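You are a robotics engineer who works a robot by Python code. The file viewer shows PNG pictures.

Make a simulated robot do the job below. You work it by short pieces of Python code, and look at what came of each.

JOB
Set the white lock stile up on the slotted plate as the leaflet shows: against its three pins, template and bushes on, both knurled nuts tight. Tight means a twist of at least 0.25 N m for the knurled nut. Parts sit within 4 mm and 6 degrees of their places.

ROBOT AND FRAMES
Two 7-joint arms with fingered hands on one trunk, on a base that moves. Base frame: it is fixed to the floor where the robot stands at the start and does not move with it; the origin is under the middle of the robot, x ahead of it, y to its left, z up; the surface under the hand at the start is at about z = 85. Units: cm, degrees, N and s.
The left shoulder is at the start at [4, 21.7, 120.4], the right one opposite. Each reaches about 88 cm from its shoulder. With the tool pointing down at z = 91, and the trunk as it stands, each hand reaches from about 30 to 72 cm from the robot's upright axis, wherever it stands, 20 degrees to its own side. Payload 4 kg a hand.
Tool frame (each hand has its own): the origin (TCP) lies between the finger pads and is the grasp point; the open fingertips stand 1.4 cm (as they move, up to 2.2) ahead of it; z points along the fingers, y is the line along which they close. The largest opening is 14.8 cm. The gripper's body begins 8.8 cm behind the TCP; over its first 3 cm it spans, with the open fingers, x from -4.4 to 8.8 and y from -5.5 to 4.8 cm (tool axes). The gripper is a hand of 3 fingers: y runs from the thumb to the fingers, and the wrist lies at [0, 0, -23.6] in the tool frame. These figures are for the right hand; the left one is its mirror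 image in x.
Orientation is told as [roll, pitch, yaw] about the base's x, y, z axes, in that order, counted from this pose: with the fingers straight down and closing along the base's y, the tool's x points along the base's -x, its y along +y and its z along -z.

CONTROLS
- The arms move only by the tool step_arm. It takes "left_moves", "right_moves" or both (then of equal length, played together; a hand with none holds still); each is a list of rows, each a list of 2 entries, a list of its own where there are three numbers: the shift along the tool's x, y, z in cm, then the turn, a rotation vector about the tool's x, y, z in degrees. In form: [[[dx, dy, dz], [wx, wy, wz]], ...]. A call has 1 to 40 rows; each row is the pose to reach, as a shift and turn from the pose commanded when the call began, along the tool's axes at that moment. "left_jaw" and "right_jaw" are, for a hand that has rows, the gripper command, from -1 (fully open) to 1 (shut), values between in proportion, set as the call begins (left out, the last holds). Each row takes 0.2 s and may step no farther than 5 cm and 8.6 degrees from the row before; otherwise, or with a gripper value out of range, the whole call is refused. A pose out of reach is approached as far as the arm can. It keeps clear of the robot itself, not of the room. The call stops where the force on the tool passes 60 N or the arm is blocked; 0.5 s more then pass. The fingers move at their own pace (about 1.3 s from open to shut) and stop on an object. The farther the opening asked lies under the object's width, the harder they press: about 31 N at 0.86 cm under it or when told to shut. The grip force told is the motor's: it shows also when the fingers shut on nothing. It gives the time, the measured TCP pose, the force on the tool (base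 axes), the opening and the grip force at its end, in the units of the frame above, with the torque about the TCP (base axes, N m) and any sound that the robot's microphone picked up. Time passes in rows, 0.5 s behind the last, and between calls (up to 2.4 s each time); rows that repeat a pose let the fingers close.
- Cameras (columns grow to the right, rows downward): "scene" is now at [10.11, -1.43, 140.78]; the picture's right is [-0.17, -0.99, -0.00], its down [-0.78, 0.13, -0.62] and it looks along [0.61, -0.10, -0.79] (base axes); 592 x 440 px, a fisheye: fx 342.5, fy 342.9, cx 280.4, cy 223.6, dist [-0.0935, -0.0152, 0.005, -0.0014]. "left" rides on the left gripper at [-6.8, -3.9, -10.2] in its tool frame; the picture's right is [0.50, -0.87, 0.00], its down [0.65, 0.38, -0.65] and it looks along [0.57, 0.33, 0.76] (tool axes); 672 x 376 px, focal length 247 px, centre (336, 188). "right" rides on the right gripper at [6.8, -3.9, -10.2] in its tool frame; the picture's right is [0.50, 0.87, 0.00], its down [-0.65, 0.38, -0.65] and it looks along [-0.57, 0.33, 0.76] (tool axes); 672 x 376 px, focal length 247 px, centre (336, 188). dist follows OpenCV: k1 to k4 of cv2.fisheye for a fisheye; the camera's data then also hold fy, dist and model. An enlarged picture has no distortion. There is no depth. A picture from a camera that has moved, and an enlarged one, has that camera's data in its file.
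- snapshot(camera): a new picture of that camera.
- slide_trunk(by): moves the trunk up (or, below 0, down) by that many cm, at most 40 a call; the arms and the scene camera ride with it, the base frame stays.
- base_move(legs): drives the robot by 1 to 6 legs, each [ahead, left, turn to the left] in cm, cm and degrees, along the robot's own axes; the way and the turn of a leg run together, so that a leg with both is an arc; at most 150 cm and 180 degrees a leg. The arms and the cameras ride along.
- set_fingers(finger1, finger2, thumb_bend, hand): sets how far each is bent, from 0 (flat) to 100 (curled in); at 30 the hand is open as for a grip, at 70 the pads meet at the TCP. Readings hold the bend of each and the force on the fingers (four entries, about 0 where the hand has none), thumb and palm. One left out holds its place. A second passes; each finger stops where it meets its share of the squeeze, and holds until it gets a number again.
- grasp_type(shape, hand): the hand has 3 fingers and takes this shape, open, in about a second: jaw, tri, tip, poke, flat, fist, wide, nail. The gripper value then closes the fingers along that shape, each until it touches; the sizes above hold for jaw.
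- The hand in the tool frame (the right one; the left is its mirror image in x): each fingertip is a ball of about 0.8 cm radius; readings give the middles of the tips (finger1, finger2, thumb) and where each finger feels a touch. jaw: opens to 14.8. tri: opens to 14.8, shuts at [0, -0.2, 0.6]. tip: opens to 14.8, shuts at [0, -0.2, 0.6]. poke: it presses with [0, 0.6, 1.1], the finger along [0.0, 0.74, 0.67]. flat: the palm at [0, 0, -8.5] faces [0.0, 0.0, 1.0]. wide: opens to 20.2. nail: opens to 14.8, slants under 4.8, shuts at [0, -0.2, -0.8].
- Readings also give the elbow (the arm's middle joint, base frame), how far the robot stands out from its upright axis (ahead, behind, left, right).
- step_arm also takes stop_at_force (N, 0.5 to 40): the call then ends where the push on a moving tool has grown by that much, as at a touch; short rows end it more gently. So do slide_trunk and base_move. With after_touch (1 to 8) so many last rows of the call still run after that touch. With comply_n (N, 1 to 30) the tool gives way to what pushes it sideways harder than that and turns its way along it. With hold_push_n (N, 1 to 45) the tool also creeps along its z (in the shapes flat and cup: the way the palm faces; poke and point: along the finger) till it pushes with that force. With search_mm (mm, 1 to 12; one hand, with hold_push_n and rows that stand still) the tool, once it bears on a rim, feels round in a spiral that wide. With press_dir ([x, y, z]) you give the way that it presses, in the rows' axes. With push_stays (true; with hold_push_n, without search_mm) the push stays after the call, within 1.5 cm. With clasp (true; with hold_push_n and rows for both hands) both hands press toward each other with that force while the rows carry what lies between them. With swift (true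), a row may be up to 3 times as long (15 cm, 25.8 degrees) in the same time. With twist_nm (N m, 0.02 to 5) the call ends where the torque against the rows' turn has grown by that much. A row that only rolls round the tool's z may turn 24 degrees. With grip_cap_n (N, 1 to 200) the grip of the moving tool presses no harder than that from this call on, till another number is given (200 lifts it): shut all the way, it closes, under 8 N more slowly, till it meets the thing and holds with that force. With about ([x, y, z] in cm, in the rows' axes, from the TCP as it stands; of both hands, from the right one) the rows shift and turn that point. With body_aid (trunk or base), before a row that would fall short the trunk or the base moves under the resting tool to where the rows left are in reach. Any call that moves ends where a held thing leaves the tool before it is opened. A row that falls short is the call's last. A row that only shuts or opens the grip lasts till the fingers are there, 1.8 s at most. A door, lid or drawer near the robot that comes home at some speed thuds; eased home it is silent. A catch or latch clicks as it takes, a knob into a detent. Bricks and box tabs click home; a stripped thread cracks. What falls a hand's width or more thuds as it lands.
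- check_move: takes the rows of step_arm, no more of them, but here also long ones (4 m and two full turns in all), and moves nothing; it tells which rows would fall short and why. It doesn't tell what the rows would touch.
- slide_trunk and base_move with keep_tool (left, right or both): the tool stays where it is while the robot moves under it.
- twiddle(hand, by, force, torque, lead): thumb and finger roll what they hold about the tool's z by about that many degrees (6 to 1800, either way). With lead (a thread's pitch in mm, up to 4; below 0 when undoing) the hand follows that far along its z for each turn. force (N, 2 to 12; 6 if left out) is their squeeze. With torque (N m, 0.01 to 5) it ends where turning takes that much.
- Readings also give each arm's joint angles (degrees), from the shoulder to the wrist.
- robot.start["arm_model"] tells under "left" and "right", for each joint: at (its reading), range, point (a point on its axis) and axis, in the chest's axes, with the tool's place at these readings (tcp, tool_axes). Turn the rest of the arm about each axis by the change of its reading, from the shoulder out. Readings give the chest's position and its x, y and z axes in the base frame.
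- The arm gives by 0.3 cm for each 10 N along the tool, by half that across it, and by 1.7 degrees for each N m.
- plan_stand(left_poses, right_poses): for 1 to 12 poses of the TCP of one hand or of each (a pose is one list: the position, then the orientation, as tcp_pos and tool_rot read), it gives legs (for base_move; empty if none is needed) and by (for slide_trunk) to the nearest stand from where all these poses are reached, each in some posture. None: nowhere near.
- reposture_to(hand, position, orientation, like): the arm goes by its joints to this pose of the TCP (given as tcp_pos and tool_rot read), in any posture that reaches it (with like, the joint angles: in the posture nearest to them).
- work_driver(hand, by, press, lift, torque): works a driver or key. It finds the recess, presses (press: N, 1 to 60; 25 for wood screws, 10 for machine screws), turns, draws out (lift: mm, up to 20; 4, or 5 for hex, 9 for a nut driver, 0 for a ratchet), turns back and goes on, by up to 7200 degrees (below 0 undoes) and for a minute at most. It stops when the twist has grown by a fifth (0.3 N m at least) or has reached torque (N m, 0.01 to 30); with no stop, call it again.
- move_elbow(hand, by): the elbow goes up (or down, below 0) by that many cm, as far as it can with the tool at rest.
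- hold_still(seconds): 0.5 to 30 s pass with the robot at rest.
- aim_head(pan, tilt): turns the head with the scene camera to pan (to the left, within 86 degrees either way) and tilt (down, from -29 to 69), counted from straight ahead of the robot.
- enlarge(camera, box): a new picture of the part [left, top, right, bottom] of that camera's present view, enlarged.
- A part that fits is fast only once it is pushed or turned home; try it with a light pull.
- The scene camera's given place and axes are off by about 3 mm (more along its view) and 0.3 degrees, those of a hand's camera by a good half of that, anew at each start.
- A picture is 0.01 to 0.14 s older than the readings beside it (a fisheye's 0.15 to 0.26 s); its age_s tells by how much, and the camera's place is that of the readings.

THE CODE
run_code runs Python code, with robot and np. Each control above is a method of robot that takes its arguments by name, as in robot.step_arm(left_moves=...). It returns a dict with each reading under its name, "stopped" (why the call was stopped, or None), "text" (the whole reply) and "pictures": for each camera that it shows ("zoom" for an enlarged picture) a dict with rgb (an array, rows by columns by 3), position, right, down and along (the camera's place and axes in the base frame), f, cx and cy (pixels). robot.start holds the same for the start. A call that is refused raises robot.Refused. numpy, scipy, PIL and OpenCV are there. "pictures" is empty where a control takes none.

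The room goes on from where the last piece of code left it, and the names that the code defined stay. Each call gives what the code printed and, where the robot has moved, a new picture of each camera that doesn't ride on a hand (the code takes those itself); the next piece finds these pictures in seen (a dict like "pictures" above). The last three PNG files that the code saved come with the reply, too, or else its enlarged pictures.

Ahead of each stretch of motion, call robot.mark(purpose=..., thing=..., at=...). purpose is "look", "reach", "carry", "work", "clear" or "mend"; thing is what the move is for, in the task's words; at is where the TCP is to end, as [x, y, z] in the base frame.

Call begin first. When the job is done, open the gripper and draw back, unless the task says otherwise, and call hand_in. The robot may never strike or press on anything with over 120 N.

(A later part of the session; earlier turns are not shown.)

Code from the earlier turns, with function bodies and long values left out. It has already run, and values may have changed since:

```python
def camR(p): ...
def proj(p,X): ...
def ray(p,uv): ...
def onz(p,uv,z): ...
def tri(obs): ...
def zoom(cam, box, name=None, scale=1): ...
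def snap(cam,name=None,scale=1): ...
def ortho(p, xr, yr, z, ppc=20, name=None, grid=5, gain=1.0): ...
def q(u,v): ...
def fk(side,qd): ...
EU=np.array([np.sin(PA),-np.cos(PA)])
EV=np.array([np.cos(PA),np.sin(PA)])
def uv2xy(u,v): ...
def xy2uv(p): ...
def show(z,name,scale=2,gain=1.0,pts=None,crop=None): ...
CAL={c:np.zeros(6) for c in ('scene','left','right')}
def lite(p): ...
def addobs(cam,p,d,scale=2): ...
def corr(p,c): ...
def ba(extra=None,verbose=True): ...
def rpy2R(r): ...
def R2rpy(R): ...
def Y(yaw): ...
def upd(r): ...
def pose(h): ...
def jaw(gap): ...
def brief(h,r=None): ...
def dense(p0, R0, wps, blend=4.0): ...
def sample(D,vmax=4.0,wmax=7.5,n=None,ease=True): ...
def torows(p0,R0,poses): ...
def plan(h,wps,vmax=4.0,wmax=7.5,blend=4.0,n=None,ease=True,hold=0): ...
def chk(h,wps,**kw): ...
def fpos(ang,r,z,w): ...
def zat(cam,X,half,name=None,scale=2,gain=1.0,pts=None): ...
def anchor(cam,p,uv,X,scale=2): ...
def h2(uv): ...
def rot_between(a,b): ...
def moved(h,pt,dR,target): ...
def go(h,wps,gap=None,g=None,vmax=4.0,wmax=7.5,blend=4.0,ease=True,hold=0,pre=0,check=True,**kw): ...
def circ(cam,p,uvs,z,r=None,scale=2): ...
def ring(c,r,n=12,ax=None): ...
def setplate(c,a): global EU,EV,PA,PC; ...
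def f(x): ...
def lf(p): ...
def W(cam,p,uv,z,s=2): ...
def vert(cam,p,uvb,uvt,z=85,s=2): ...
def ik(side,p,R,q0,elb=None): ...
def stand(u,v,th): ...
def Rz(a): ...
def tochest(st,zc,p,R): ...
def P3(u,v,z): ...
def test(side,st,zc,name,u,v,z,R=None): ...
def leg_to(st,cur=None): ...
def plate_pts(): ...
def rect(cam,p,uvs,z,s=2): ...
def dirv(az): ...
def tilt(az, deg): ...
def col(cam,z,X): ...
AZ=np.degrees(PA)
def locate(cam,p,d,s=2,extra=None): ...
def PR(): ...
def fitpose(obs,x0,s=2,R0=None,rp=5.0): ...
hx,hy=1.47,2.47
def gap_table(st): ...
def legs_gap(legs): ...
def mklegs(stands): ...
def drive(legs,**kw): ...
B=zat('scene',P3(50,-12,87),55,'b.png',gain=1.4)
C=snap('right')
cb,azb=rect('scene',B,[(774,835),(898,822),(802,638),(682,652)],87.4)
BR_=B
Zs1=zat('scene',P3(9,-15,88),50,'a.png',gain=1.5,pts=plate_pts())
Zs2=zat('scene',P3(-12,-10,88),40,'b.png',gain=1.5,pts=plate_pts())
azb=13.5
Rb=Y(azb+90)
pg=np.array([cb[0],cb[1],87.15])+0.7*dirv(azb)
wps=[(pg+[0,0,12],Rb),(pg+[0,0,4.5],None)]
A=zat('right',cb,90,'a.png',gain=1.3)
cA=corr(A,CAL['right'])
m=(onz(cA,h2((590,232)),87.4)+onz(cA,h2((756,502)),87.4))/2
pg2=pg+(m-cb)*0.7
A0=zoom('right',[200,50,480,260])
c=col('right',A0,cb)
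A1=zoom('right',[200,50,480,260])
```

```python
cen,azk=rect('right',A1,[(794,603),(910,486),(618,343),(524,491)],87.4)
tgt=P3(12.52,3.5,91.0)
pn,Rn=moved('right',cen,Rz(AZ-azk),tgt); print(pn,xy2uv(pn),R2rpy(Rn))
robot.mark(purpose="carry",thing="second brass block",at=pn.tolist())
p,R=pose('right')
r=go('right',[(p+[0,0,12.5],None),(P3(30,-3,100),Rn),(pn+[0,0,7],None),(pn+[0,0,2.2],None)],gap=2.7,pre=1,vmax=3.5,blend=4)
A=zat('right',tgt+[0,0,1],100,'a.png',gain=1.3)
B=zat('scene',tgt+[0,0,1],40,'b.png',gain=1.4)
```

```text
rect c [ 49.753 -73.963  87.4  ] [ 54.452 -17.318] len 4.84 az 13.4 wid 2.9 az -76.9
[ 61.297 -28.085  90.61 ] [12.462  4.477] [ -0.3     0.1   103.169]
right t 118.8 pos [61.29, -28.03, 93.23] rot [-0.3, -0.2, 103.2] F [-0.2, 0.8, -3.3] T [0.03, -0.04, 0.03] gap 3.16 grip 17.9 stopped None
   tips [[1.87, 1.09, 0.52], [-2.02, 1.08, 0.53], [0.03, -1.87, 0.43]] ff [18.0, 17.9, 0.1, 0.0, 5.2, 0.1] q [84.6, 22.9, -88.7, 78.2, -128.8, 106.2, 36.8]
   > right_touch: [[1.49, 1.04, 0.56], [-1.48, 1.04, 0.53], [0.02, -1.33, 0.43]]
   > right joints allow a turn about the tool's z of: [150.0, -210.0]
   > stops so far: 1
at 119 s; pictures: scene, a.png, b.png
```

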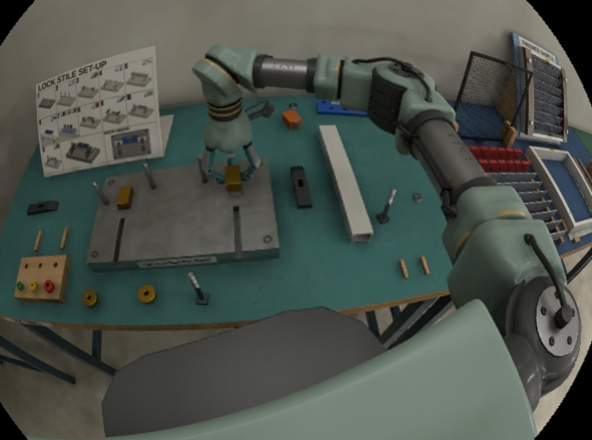

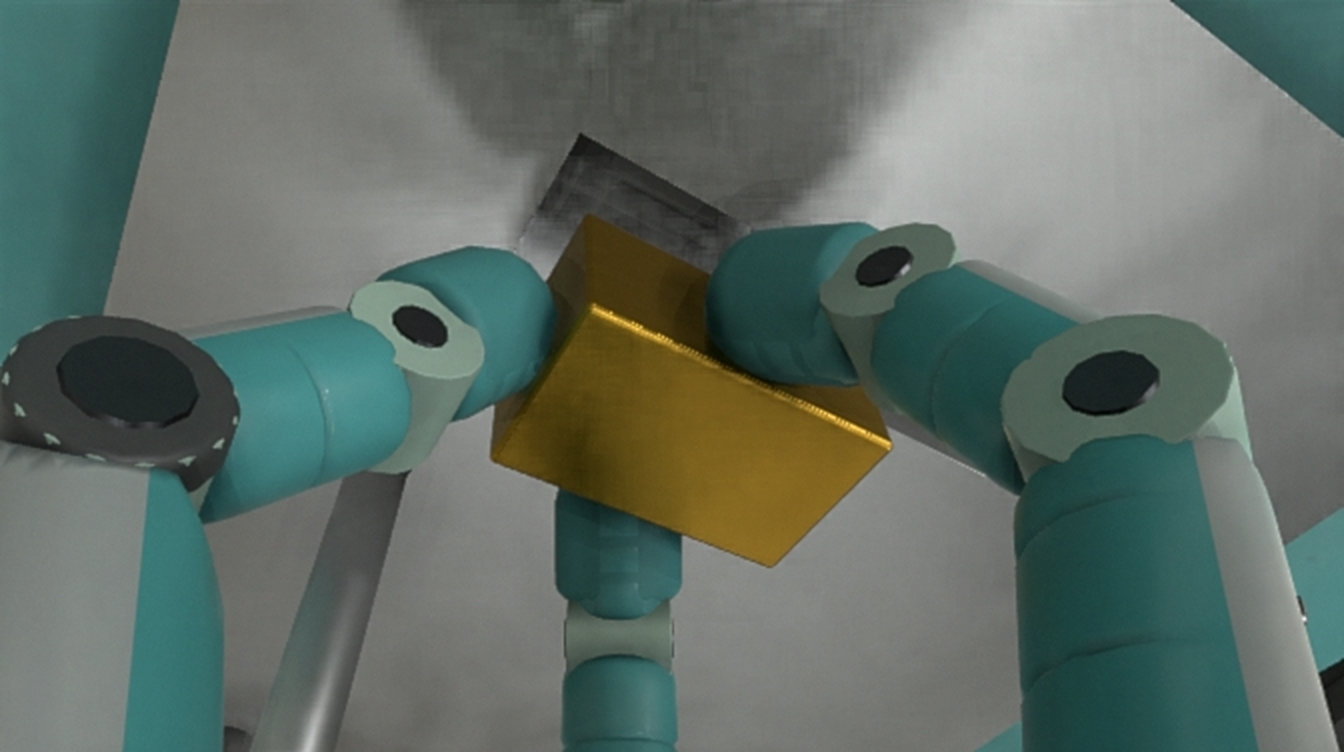

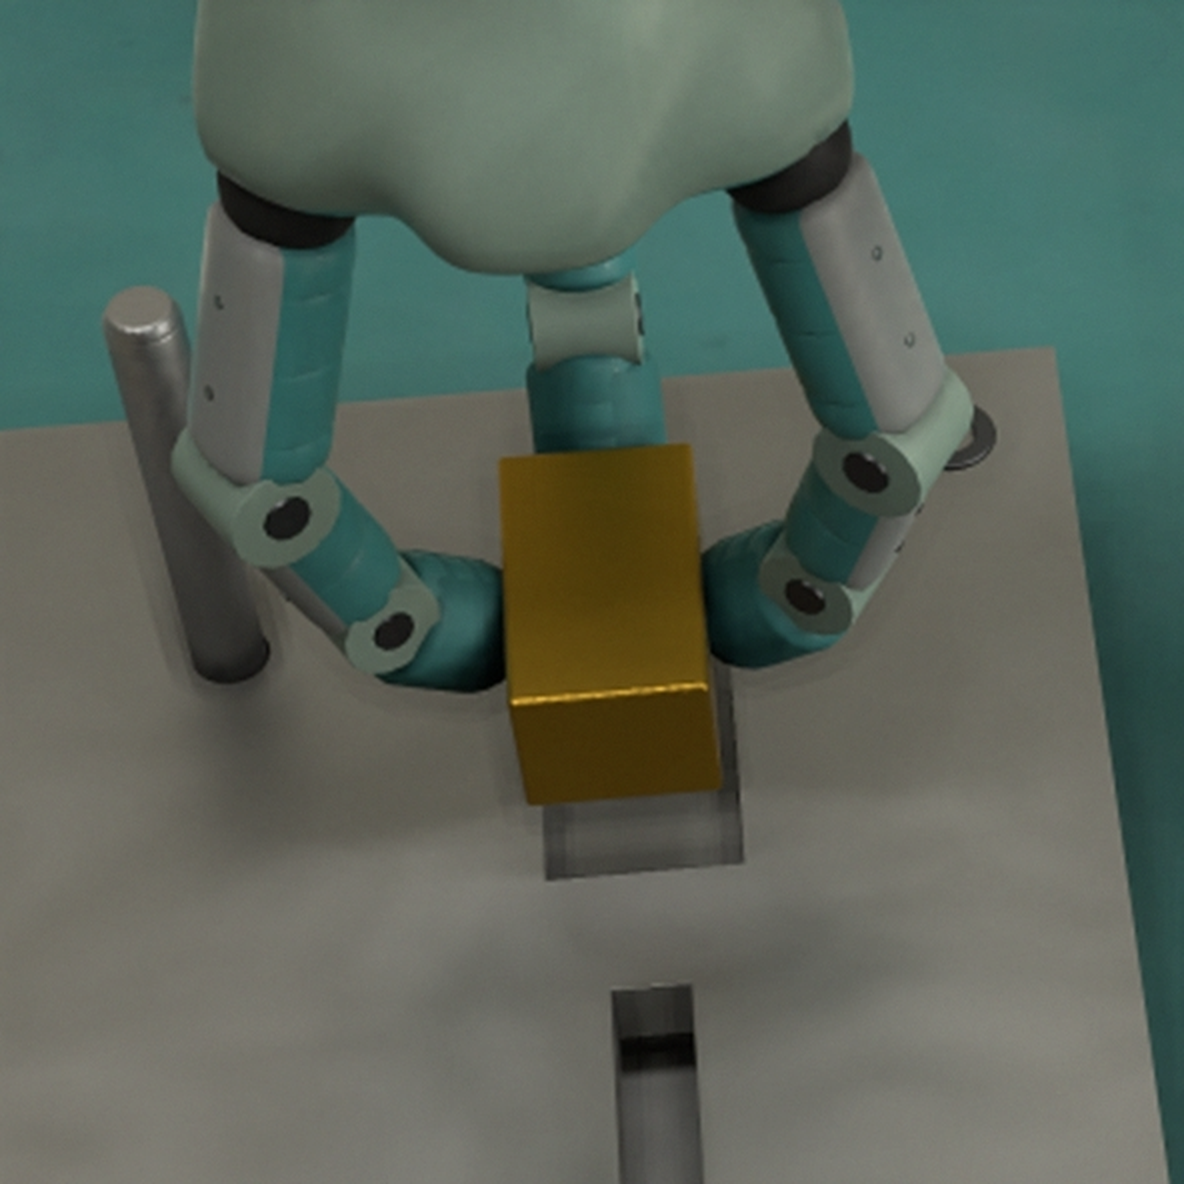

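```python
cR=locate('right',A,dict(pkR_FR=(581,132)))
cS=locate('scene',B,dict(pkR_NL=(545,880),pkR_NR=(745,862),slR_L=(610,990),slR_R=(692,984),cFR=(1054,346)))
X,Rk=fitpose([(cR,(hx,-hy,-0.02),(890,446)),(cR,(-hx,-hy,-0.02),(772,568)),(cR,(-hx,hy,-0.02),(491,459)),(cR,(hx,hy,-0.02),(594,306)),(cR,(hx,hy,-2.38),(589,214)),
 (cS,(hx,-hy,-0.02),(707,684)),(cS,(-hx,-hy,-0.02),(511,701)),(cS,(-hx,hy,-0.02),(499,458)),(cS,(hx,hy,-0.02),(691,444)),(cS,(hx,-hy,-2.38),(720,789)),(cS,(-hx,-hy,-2.38),(528,805))],tgt+[0,0,2.5])
```

```text
locate right [ 0.02 -0.04 -0.01  0.01  0.    0.  ] res 0.002
  locate scene [ 0.02 -0.01  0.04 -0.01  0.01 -0.02] res 0.024
  fit uv [12.412  3.183] z 93.42 rot(u,v,z) [ 2.18  0.23 -0.07] res [0.06 0.02 0.03 0.07 0.01 0.05 0.04 0.02 0.01 0.02 0.02]
at 119 s; pictures: none, as the robot has not moved
```

```python
pn,Rn=moved('right',X,PR()@Rk.T,P3(12.52,3.5,91.8))
r=go('right',[(pn,Rn),(pn-[0,0,1.15],None)],vmax=0.35,wmax=1.2,blend=0.1,ease=False,stop_at_force=5)
cor=[P3(12.52+a,3.5+b,90.98) for a in (-1.5,1.5) for b in (-2.5,2.5)]
A=zat('right',tgt,100,'a.png',gain=1.3,pts=cor)
B=zat('scene',tgt+[0,0,1],40,'b.png',gain=1.4,pts=cor)
```

```text
right t 121.2 pos [61.68, -28.13, 91.09] rot [2.0, 0.5, 103.3] F [0.5, 1.4, -1.5] T [0.01, -0.05, 0.0] gap 3.12 grip 20.4 stopped stopped in row 9 (right hand): the force on the tool changed by as much as was asked; the commanded pose now lies on the row's line, as far along as the tool got
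   tips [[1.93, 1.13, 0.37], [-2.05, 1.15, 0.51], [-0.01, -1.74, 0.39]] ff [20.3, 20.3, 0.0, 0.1, 6.1, 0.0] q [82.9, 21.5, -89.5, 73.4, -127.6, 105.4, 33.9]
   > right_touch: [[1.46, 1.13, 0.53], [-1.53, 1.2, 0.5], [-0.03, -1.36, 0.5]]
   > right joints allow a turn about the tool's z of: [160.0, -210.0]
   > stops so far: 1
   > stopped in row 9 (right hand): the force on the tool changed by as much as was asked; the commanded pose now lies on the row's line, as far along as the tool got
at 121 s; pictures: scene, a.png, b.png
```

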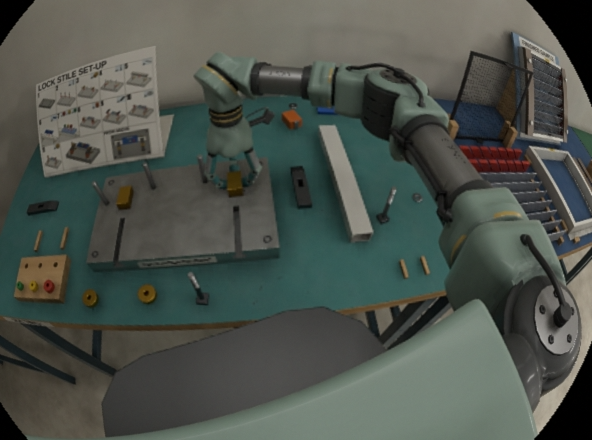

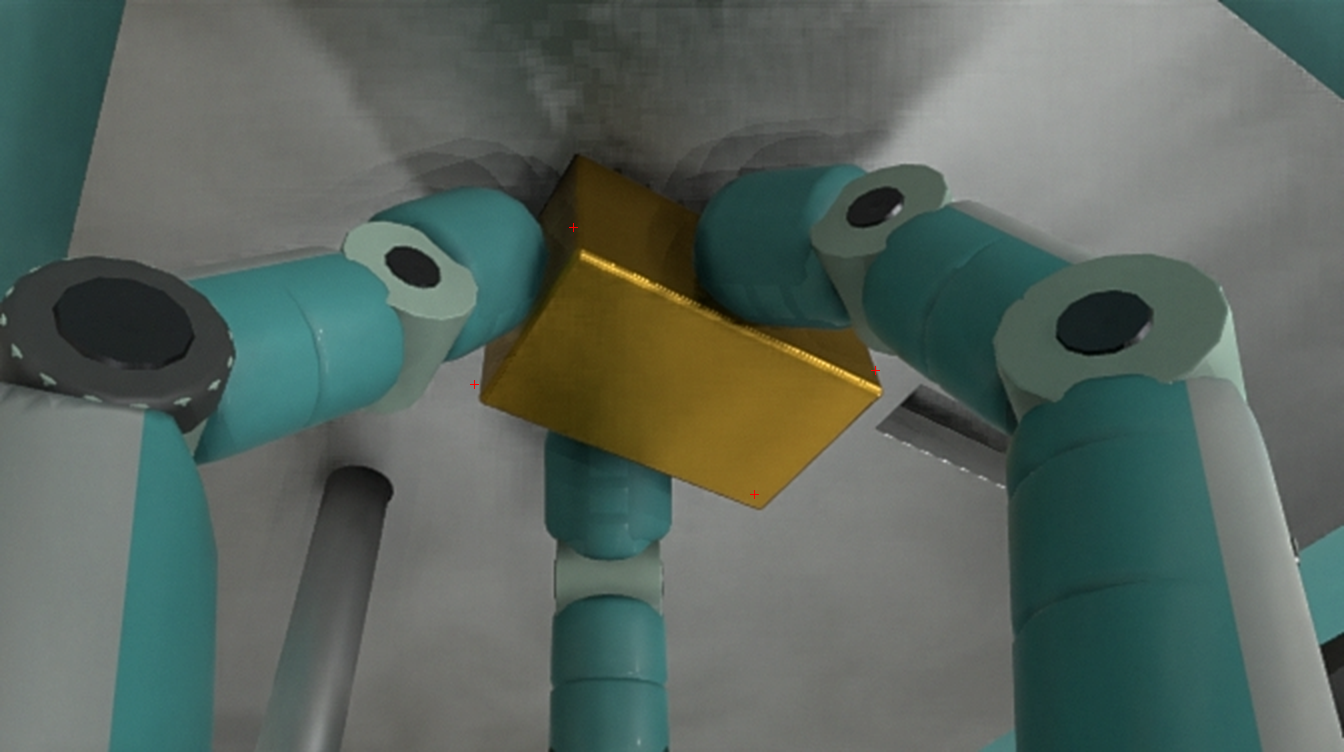

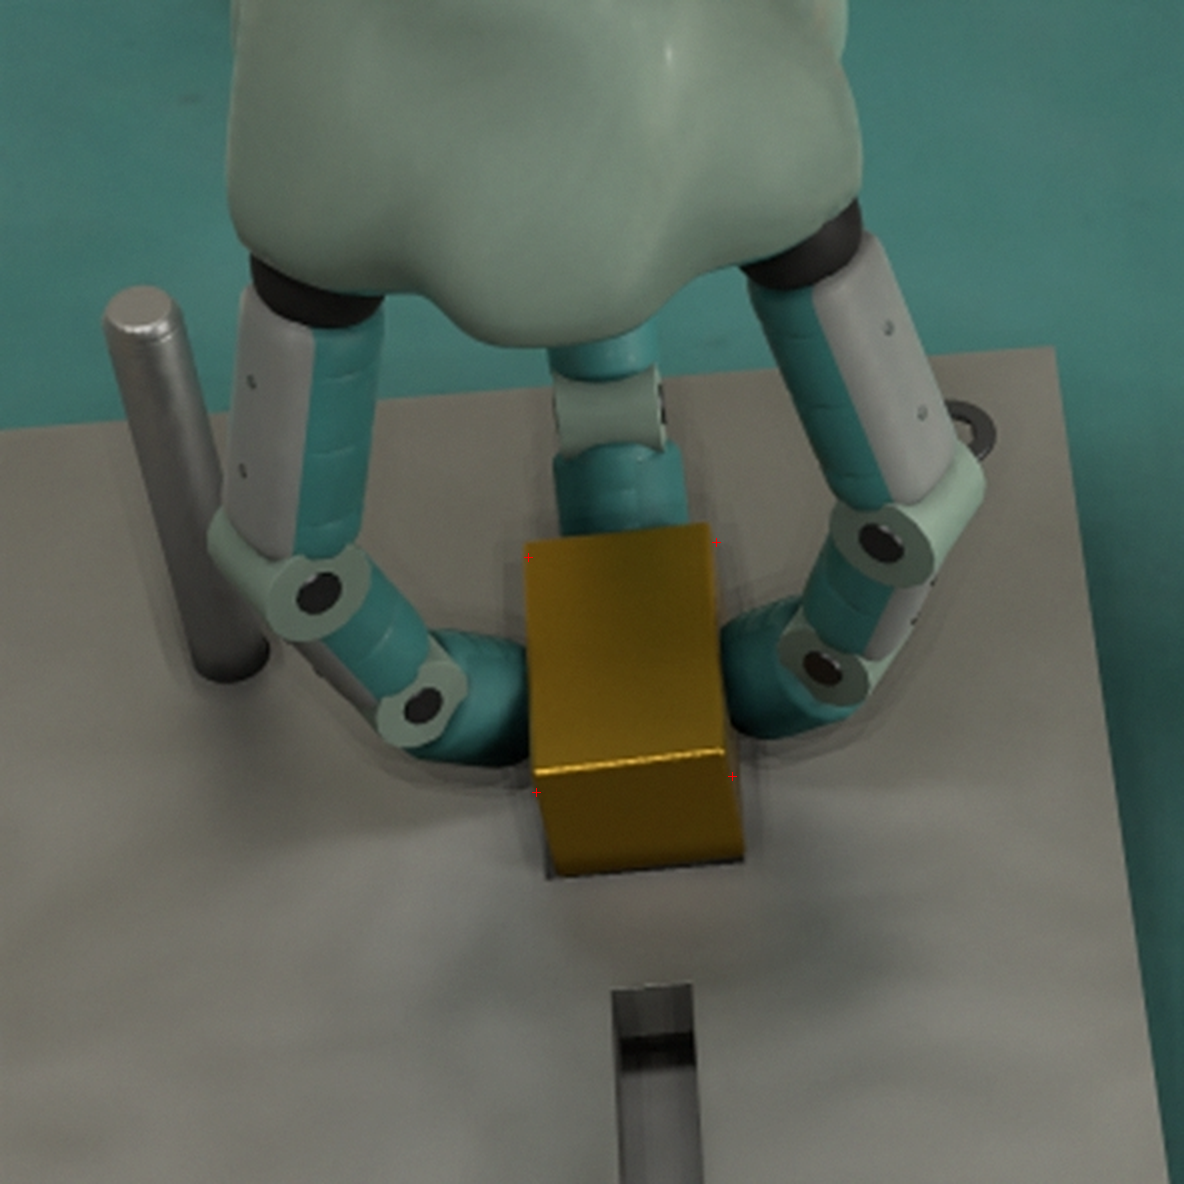

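```python
cR=locate('right',A,dict(slR_L=(876,429),slR_R=(921,384)))
cS=locate('scene',B,dict(pkR_NL=(545,880),pkR_NR=(745,862),slR_L=(610,990),slR_R=(692,984),cFR=(1054,346)))
X,Rk=fitpose([(cR,(hx,-hy,-0.02),(880,391)),(cR,(-hx,-hy,-0.02),(762,510)),(cR,(-hx,hy,-0.02),(480,399)),(cR,(hx,hy,-0.02),(583,252)),(cR,(hx,hy,-2.38),(577,156)),
 (cS,(hx,-hy,-0.02),(722,750)),(cS,(-hx,-hy,-0.02),(536,772)),(cS,(-hx,hy,-0.02),(524,545)),(cS,(hx,hy,-0.02),(708,523)),(cS,(hx,-hy,-2.38),(741,855)),(cS,(-hx,-hy,-2.38),(556,874))],tgt+[0,0,.5])
for a in (-1.5,1.5):
    for b in (-2.5,2.5): P=X+Rk@[a,b,-2.4]; print(xy2uv(P),P[2].round(2))
```

```text
locate right [-0.04 -0.05  0.01  0.02 -0.01 -0.  ] res 0.008
  locate scene [ 0.03 -0.01  0.04 -0.01  0.01 -0.02] res 0.024
  fit uv [12.527  3.529] z 91.37 rot(u,v,z) [-0.53 -1.66  0.13] res [0.05 0.04 0.05 0.09 0.02 0.08 0.05 0.03 0.03 0.04 0.01]
[11.103  1.003] 88.96
[11.092  6.003] 88.91
[14.102  1.011] 89.04
[14.091  6.01 ] 89.0
at 121 s; pictures: none, as the robot has not moved
```

```python
def duv(du,dv,dz=0): return np.array([*(du*EU+dv*EV),dz])
p,R=pose('right')
r=go('right',[(p+duv(-0.12,-0.01,0),None),(p+duv(-0.12,-0.01,-0.75),None)],vmax=0.14,blend=0.02,ease=False,stop_at_force=7)
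B=zat('scene',tgt+[0,0,1],40,'b.png',gain=1.4,pts=cor)
```

```text
right t 123.7 pos [61.48, -27.94, 90.49] rot [1.9, 0.4, 103.3] F [0.2, -1.0, -0.8] T [0.04, -0.04, 0.05] gap 3.19 grip 19.6 stopped stopped in row 7 (right hand): the force on the tool changed by as much as was asked; the commanded pose now lies on the row's line, as far along as the tool got
   tips [[1.93, 1.12, 0.53], [-2.03, 1.07, 0.39], [0.01, -1.93, 0.39]] ff [20.3, 19.9, 0.1, 0.0, 4.6, 0.0] q [82.4, 21.3, -89.5, 73.2, -127.7, 104.9, 34.1]
   > right_touch: [[1.44, 1.11, 0.49], [-1.57, 1.13, 0.42], [0.0, -1.33, 0.38]]
   > right joints allow a turn about the tool's z of: [150.0, -210.0]
   > stops so far: 1
   > stopped in row 7 (right hand): the force on the tool changed by as much as was asked; the commanded pose now lies on the row's line, as far along as the tool got
at 124 s; pictures: scene, b.png
```

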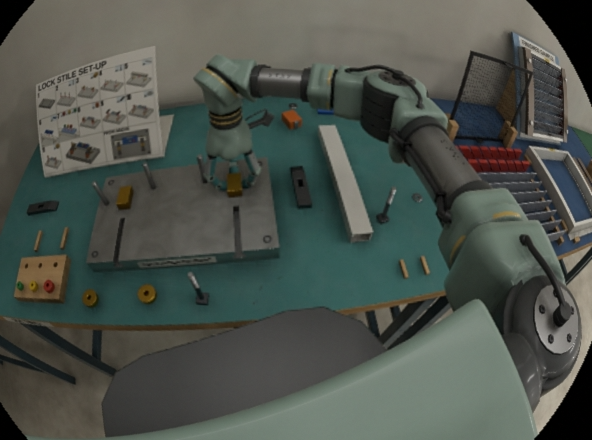

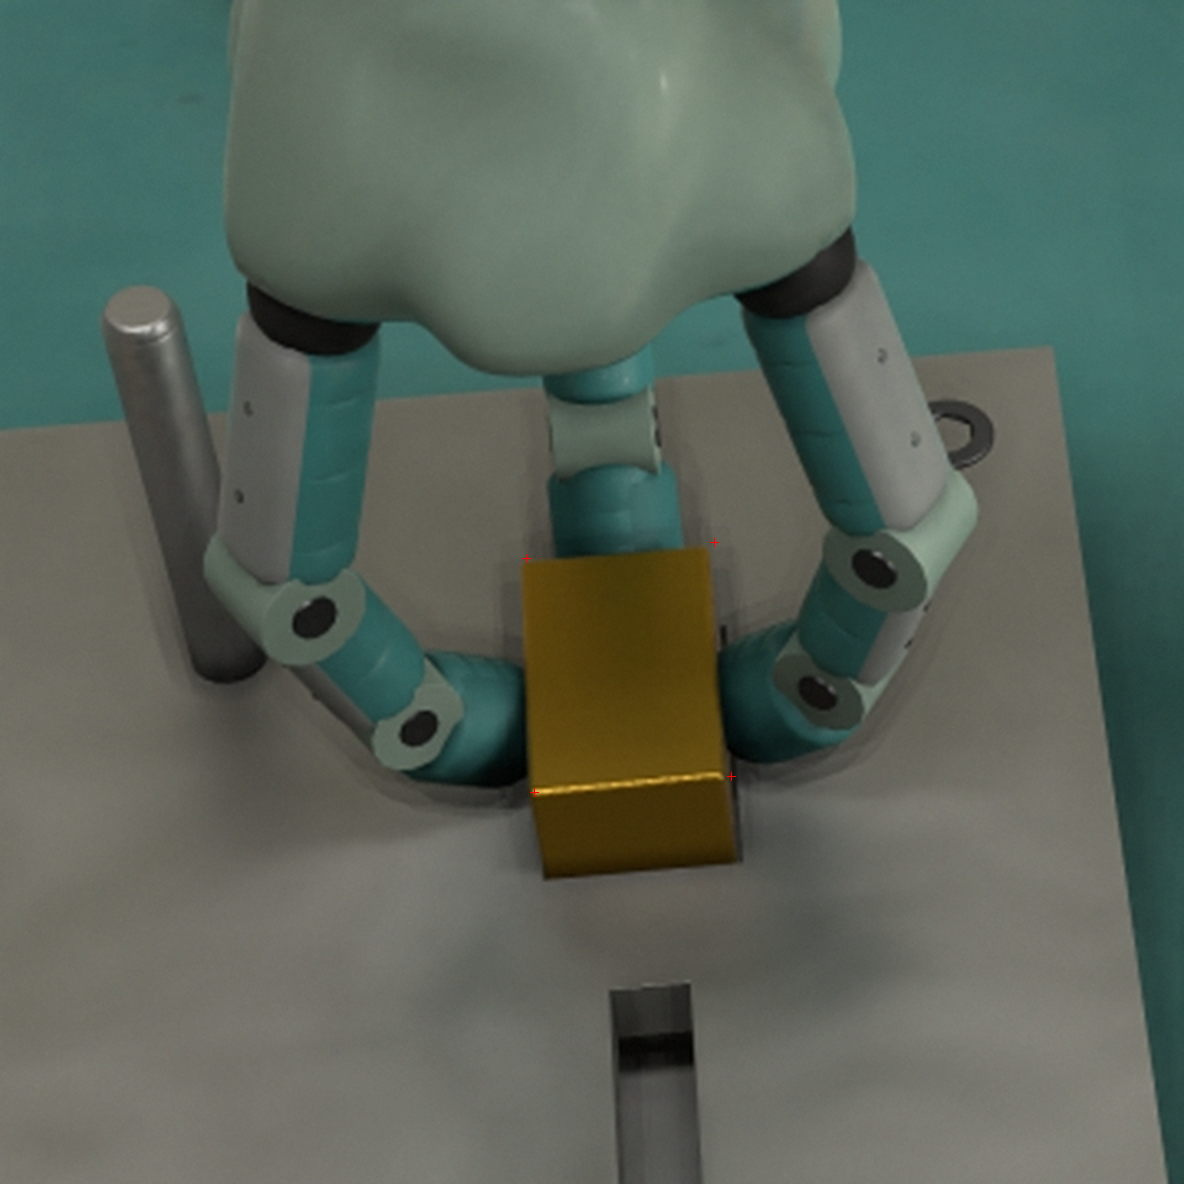

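```python
def onv(c,uv,v,s=2):
    o,d=ray(c,(uv[0]/s,uv[1]/s)); t=(v-xy2uv(o)[1])/(d[:2]@EV); X=o+t*d; return np.array([xy2uv(X)[0],X[2]]).round(2)
c1=locate('scene',Zs1,dict(moR_L=(792,363),moR_R=(864,355),sNR=(1145,226)))
print([onv(c1,uv,-12) for uv in [(767,404),(906,390),(772,435),(910,421),(871,393),(1000,462)]])
c2=locate('scene',Zs2,dict(moL_L=(550,647),moL_R=(624,640),sNL=(284,576),cNL=(135,690),slL_L=(663,158),slL_R=(729,153)))
print([onv(c2,uv,-12) for uv in [(546,685),(689,672),(572,713),(712,698),(252,793)]])
P=[onz(c1,h2(uv),85.7) for uv in [(322,956),(458,957),(476,834)]]
print('boltN head',[xy2uv(x) for x in P],np.linalg.norm(P[1]-P[0]),np.linalg.norm(P[2]-P[1]),np.degrees(np.arctan2(*(P[2]-P[1])[1::-1])),np.degrees(np.arctan2(*(P[1]-P[0])[1::-1]))+90)
bN=(P[0]+P[2])/2; print(bN,xy2uv(bN),xy2uv(onz(c1,h2((270,628)),95.2)))
cB_=corr(BR_,CAL['scene'])
P=[onz(cB_,h2(uv),85.7) for uv in [(121,456),(193,427),(76,399)]]
print('boltR head',np.linalg.norm(P[1]-P[0]),np.linalg.norm(P[2]-P[0]),np.degrees(np.arctan2(*(P[2]-P[0])[1::-1])),np.degrees(np.arctan2(*(P[1]-P[0])[1::-1]))+90)
bR=(P[1]+P[2])/2; print(bR,xy2uv(bR))
print('nuts',xy2uv(onz(c2,h2((976,984)),86.6)),xy2uv(onz(c2,h2((139,1110)),86.6)))
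print('bolt dia',np.linalg.norm(onz(c1,h2((368,897)),85.7)-onz(c1,h2((429,888)),85.7)))
```

```text
locate scene [ 0.08 -0.    0.04 -0.    0.09  0.02] res 0.018
[array([11.36, 87.73]), array([13.71, 87.73]), array([11.33, 86.69]), array([13.69, 86.69]), array([13.12, 87.74]), array([15.14, 84.98])]
  locate scene [ 0.01 -0.    0.02 -0.    0.08  0.07] res 0.024
[array([-13.72,  87.76]), array([-11.31,  87.71]), array([-13.73,  86.72]), array([-11.3 ,  86.74]), array([-20.01,  85.06])]
boltN head [array([  3.773, -20.148]), array([  5.924, -20.419]), array([  6.187, -18.334])] 2.168084298209391 2.1016638935960743 6.107357541632171 6.124457883699051
[ 36.493 -26.263  85.7  ] [  4.98  -19.241] [  4.991 -19.353]
boltR head 2.2180227337682403 2.0088494912426107 31.211248578672635 31.242772956842394
[ 59.004 -60.013  85.7  ] [43.006 -5.104]
nuts [ -5.988 -18.027] [-19.428 -18.66 ]
bolt dia 0.9724366662018799
at 124 s; pictures: none, as the robot has not moved
```

```python
robot.mark(purpose="clear",thing="second brass block",at=(pose('right')[0]+[0,0,9]).tolist())
p,R=pose('right')
r=go('right',[(p+[0,0,0.3],None),(p+[0,0,6],None)],gap=4.6,pre=1,vmax=2.5,blend=0.2)
bR=np.array([58.95,-59.98,85.7])
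robot.mark(purpose="reach",thing="right T-bolt",at=[bR[0],bR[1],89.5])
r=go('right',[(P3(20,2,100.5),None),([bR[0],bR[1],101],Y(91.2)),([bR[0],bR[1],97.6],None)],gap=3.2)
A=zat('right',bR+[0,0,5],80,'a.png',gain=1.3)
B=zat('scene',tgt+[0,0,1],40,'b.png',gain=1.4,pts=cor)
C=zat('scene',bR+[0,0,5],40,'c.png',gain=1.4)
```

```text
right t 126.7 pos [61.55, -27.92, 96.48] rot [1.9, 0.4, 103.2] F [-0.6, -1.0, 0.1] T [0.02, -0.02, 0.0] gap 4.59 grip 0.2 stopped None
   tips [[2.73, 1.49, 0.59], [-2.69, 1.48, 0.61], [0.06, -3.08, 0.6]] ff [0.0, 0.0, 0.0, 0.0, 0.1, 0.0] q [88.8, 21.9, -89.7, 74.8, -125.1, 110.1, 32.5]
   > right joints allow a turn about the tool's z of: [160.0, -210.0]
   > stops so far: 1
right t 130.3 pos [58.86, -59.93, 97.42] rot [-0.2, -0.3, 91.5] F [1.0, -0.7, 0.0] T [-0.03, 0.02, -0.01] gap 3.32 grip 0.1 stopped None
   tips [[2.04, 1.21, 0.63], [-2.07, 1.19, 0.42], [-0.09, -2.4, 0.59]] ff [0.1, 0.0, 0.0, 0.0, 0.1, 0.0] q [89.2, 73.0, -89.4, 116.0, -125.3, 108.7, 35.0]
   > right joints allow a turn about the tool's z of: [140.0, -210.0]
   > stops so far: 1
at 130 s; pictures: scene, a.png, b.png, c.png
```

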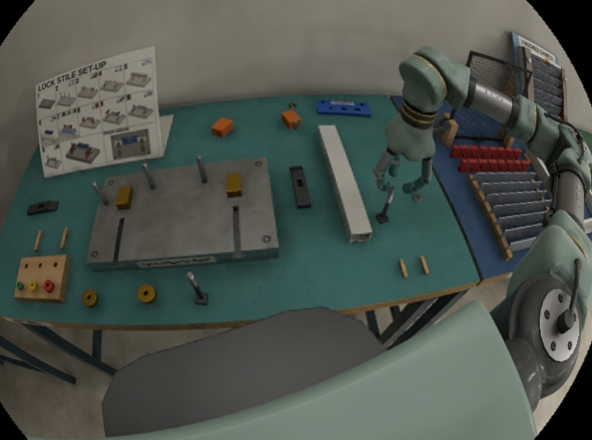

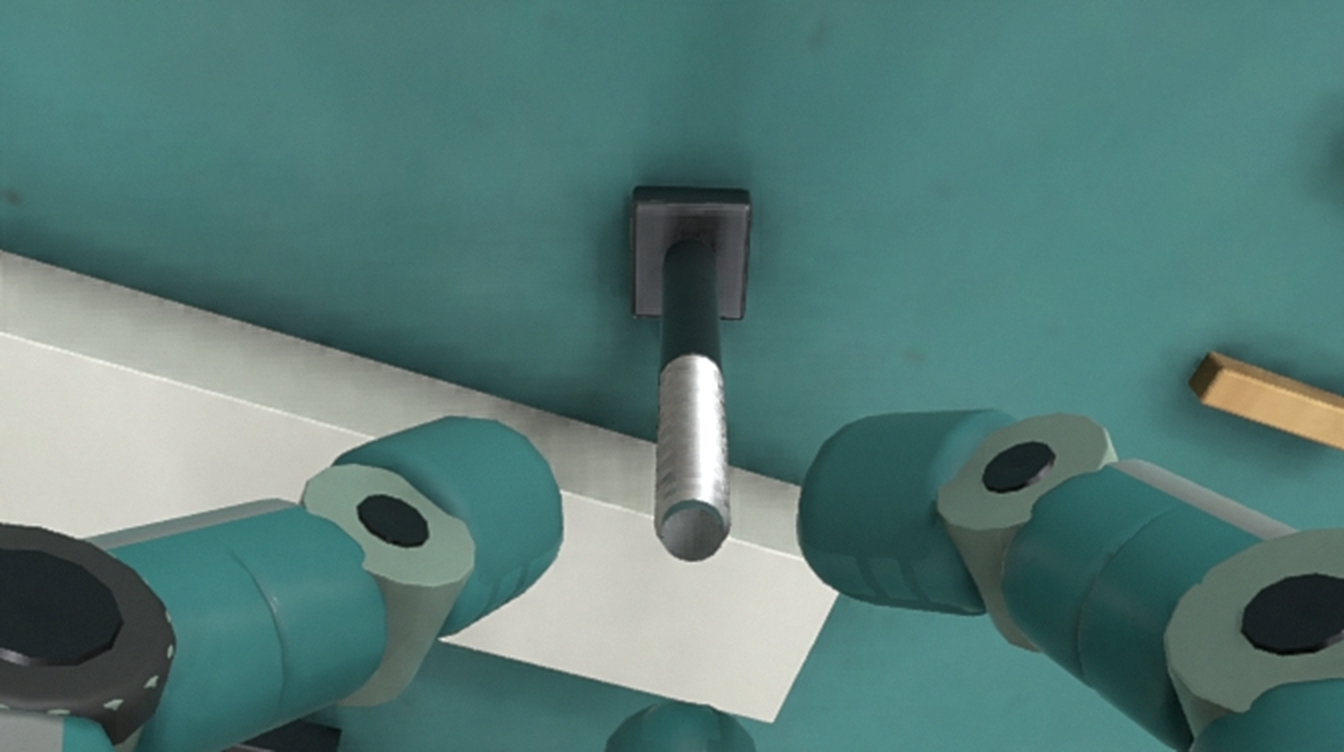

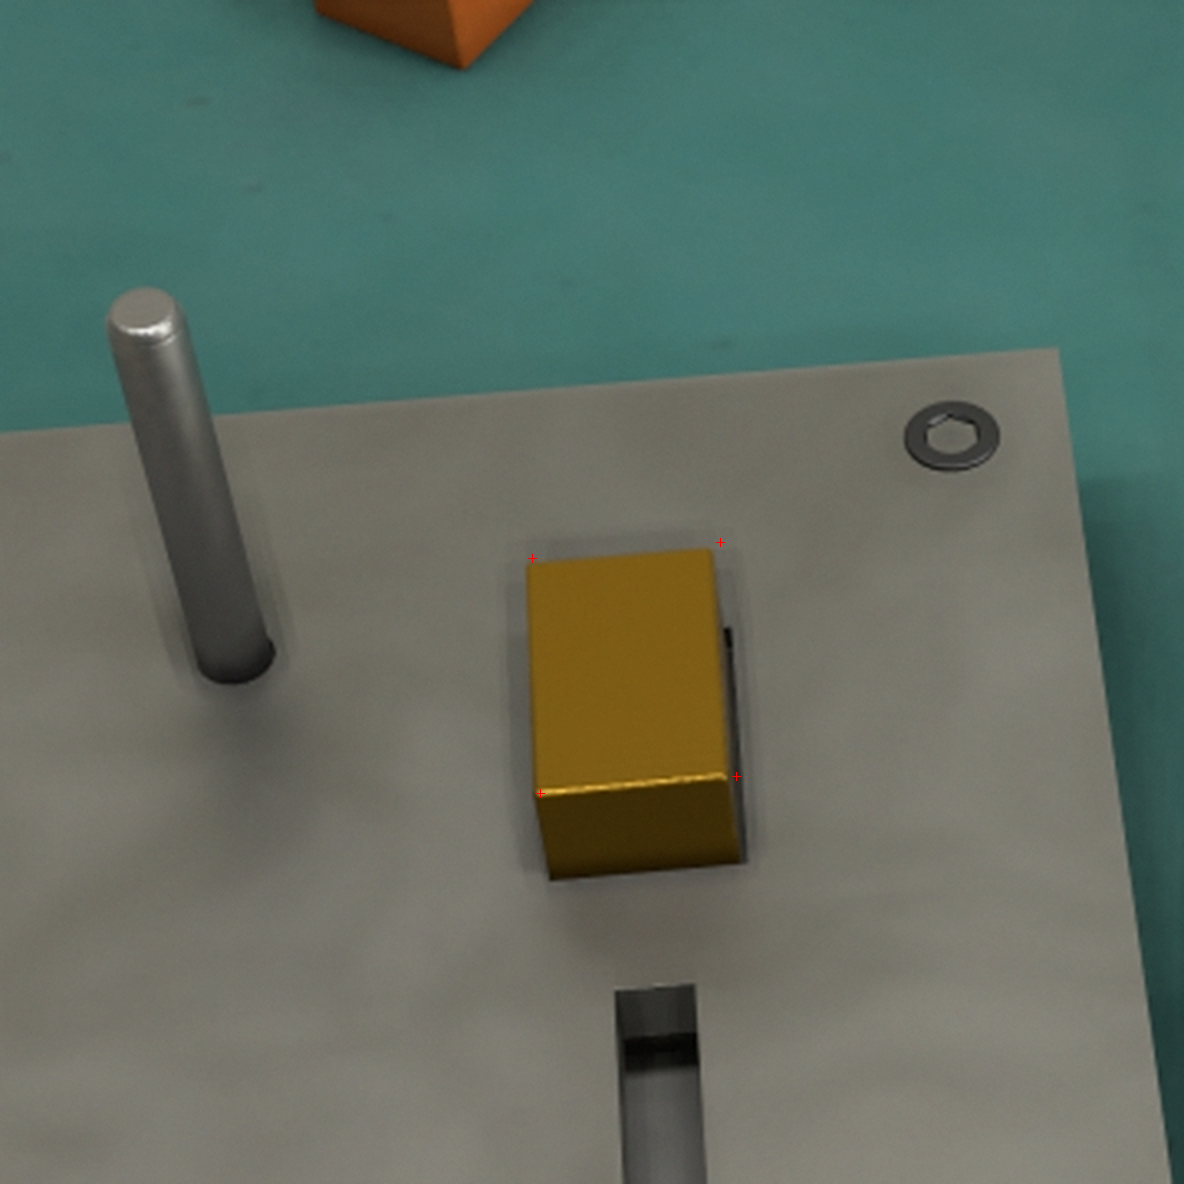

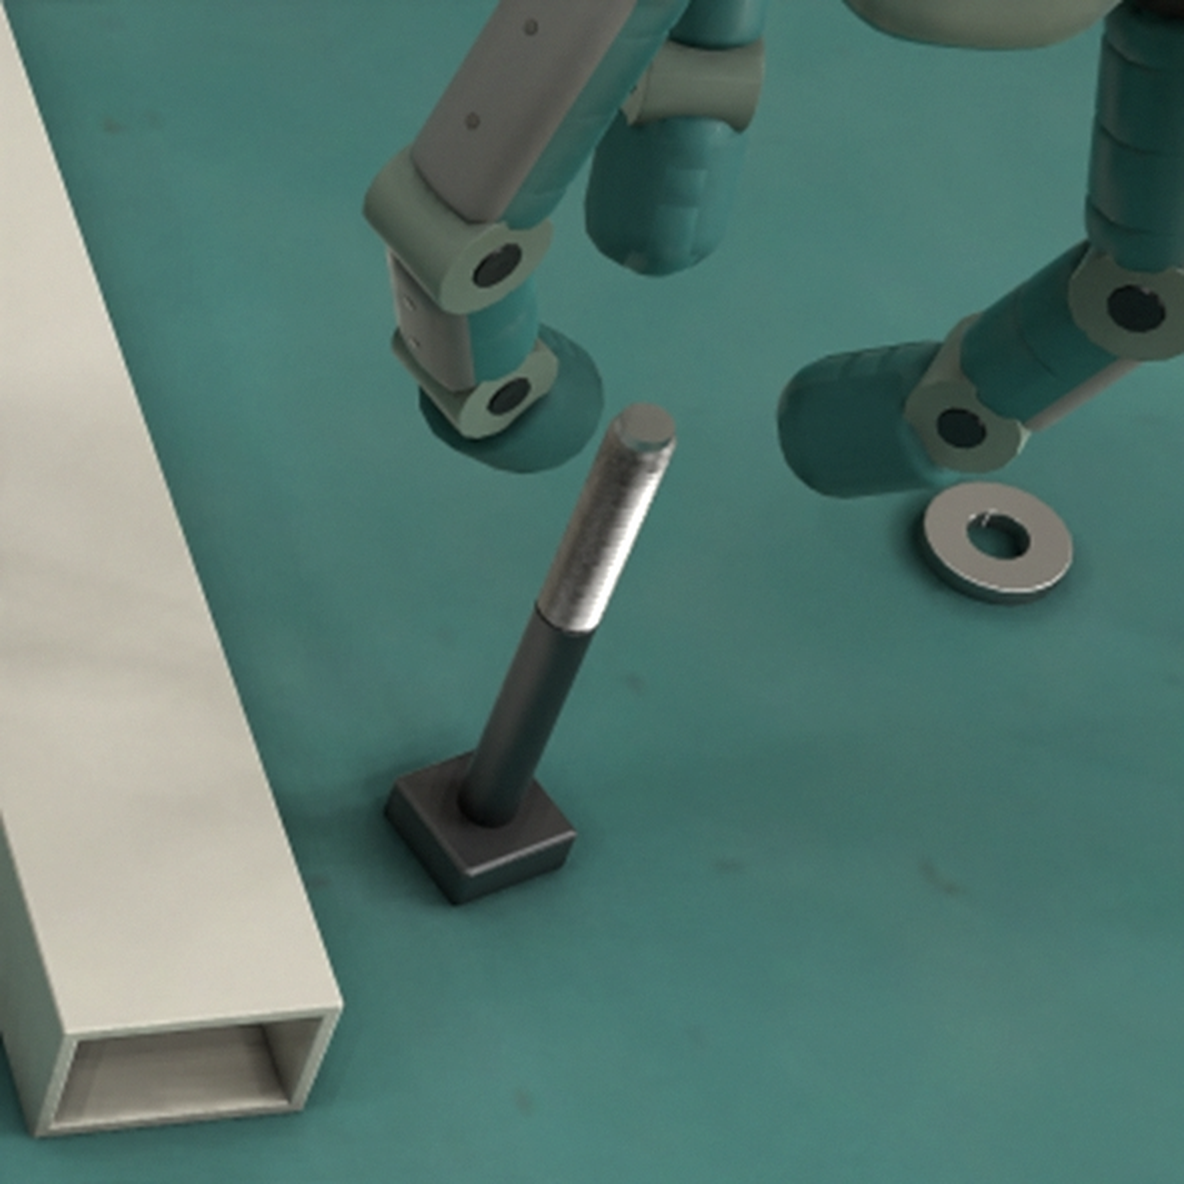

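```python
c_,a_=rect('right',A,[(752,204),(745,320),(633,318),(630,201)],85.68)
t=onz(corr(A,CAL['right']),h2((693,533)),95.2); print(t)
Cst=C
g=(c_+t+bR)/3; Rg=Y(91.2); g=g-Rg@np.array([0,-0.05,0])
r=go('right',[([g[0],g[1],95],Rg),([g[0],g[1],89.6],None)],vmax=2,blend=1)
A0=zoom('right',[220,40,460,260]); show(A0,'a.png',2,1.3)
c=col('right',A0,[g[0],g[1],93.5]); print(c)
if c[0]>c[2]*0.85:
    r=go('right',[],gap=0.6,pre=2)
A1=zoom('right',[220,40,460,260]); show(A1,'b.png',2,1.3)
```

```text
rect c [ 58.77  -60.038  85.68 ] [42.976 -5.338] len 2.21 az 30.3 wid 2.19 az 120.7
[ 58.797 -60.15   95.2  ]
right t 131.8 pos [58.92, -60.21, 89.5] rot [-0.2, 0.1, 91.0] F [-0.7, 0.0, 0.5] T [0.0, -0.04, -0.02] gap 3.32 grip 0.0 stopped None
   tips [[2.04, 1.21, 0.63], [-2.07, 1.19, 0.42], [-0.09, -2.4, 0.59]] ff [0.0, 0.1, 0.0, 0.0, 0.1, 0.0] q [78.1, 71.7, -90.9, 114.0, -128.0, 96.4, 41.3]
   > right joints allow a turn about the tool's z of: [160.0, -220.0]
   > stops so far: 1
[58.531 60.429 58.612]
right t 133.4 pos [58.9, -60.21, 89.5] rot [-0.2, 0.1, 91.1] F [-0.3, -0.1, 0.4] T [0.03, 0.0, 0.0] gap 1.12 grip 20.4 stopped None
   tips [[0.84, 0.42, 0.44], [-0.92, 0.55, 0.46], [0.0, -1.02, 0.44]] ff [17.5, 18.0, 0.1, 0.1, 17.7, 0.0] q [78.0, 71.7, -90.9, 114.1, -128.0, 96.3, 41.3]
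   > right_mean force: [-0.15, -0.05, 0.02]
   > right_touch: [[0.26, 0.14, 0.39], [-0.48, 0.3, 0.41], [0.04, -0.54, 0.43]]
   > right joints allow a turn about the tool's z of: [160.0, -220.0]
   > stops so far: 1
at 133 s; pictures: scene, a.png, b.png
```

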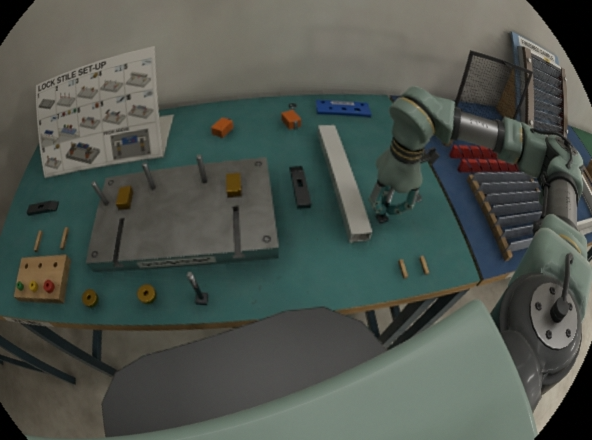

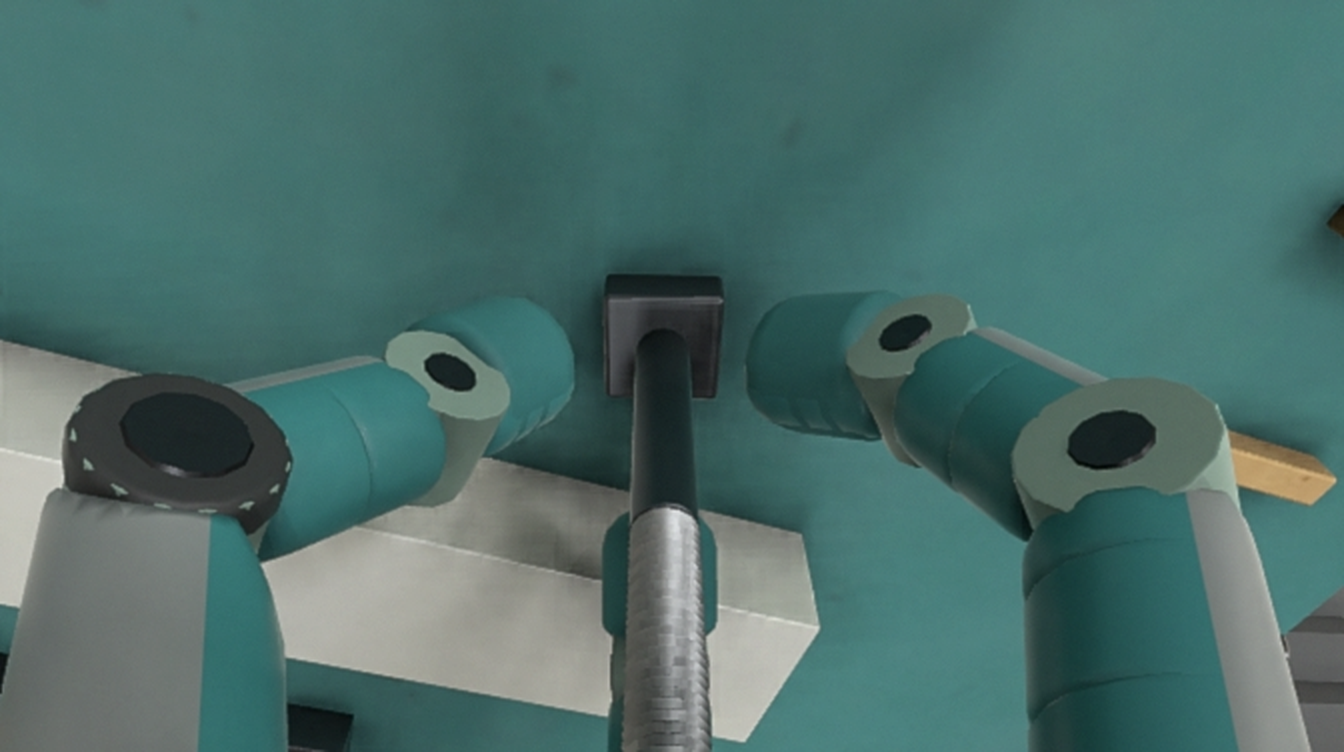

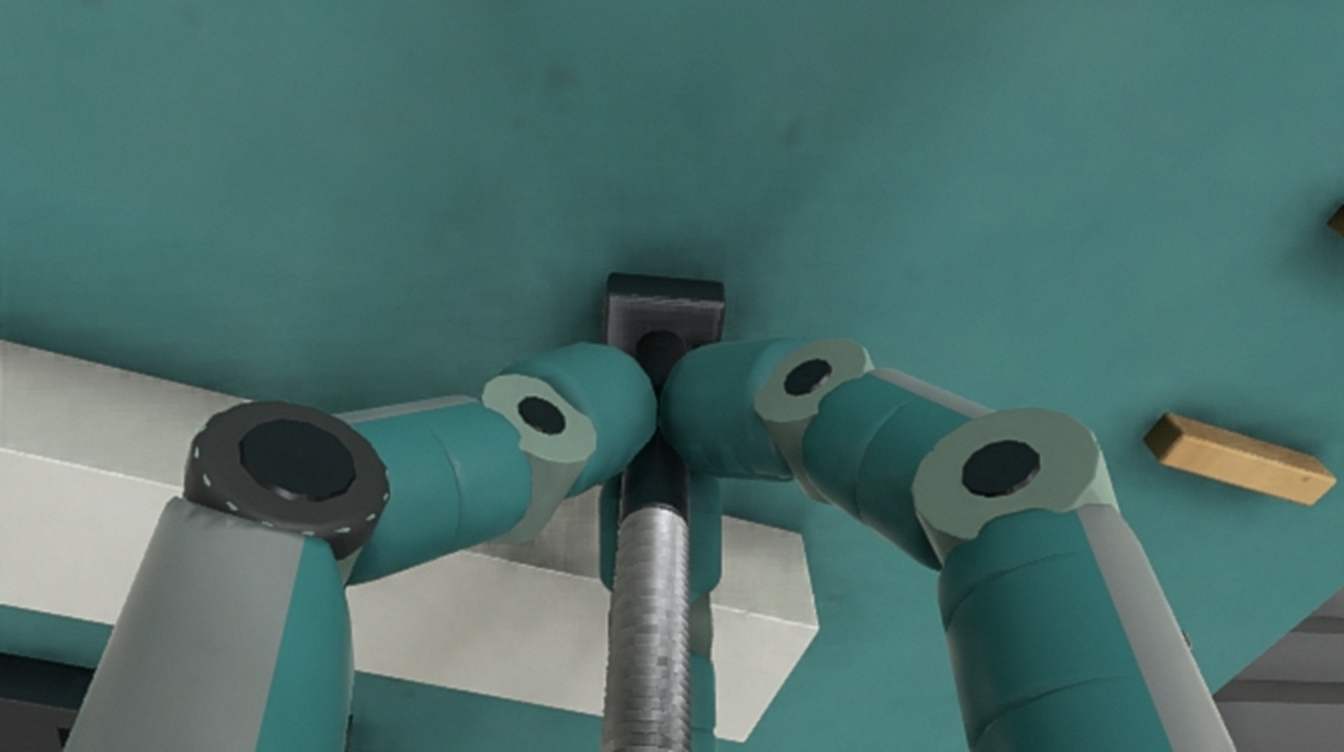

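```python
robot.mark(purpose="carry",thing="right T-bolt",at=P3(12.52,-2,91.3).tolist())
p,R=pose('right')
Rn=Rz(AZ-30.3+3)@R
r=go('right',[(p+[0,0,6],None),(P3(25,-15,95.5),Rn),(P3(12.52,-15,93.5),None),(P3(12.52,-14.3,91.45),None)],vmax=3.5,blend=2.5)
hc=P3(12.52,-14.3,87.5)
A=zoom('right',[210,30,470,376]); show(A,'a.png',2,1.5)
B=zat('scene',hc+[0,0,3],40,'b.png',gain=1.6)
A2=zat('right',hc,60,'c.png',gain=1.8)
```

```text
right t 136.8 pos [42.99, -32.58, 91.74] rot [0.3, -0.1, 76.9] F [-0.7, -0.2, -1.0] T [-0.03, 0.03, -0.01] gap 1.12 grip 18.5 stopped None
   tips [[0.84, 0.42, 0.44], [-0.92, 0.55, 0.46], [0.0, -1.02, 0.44]] ff [14.9, 15.8, 0.0, 0.1, 15.3, 0.0] q [78.6, 26.2, -87.0, 119.3, -137.4, 113.6, 96.5]
   > right_touch: [[0.27, 0.16, 0.39], [-0.59, 0.28, 0.39], [-0.06, -0.56, 0.42]]
   > right joints allow a turn about the tool's z of: [100.0, -290.0]
   > stops so far: 1
at 137 s; pictures: scene, a.png, b.png, c.png
```

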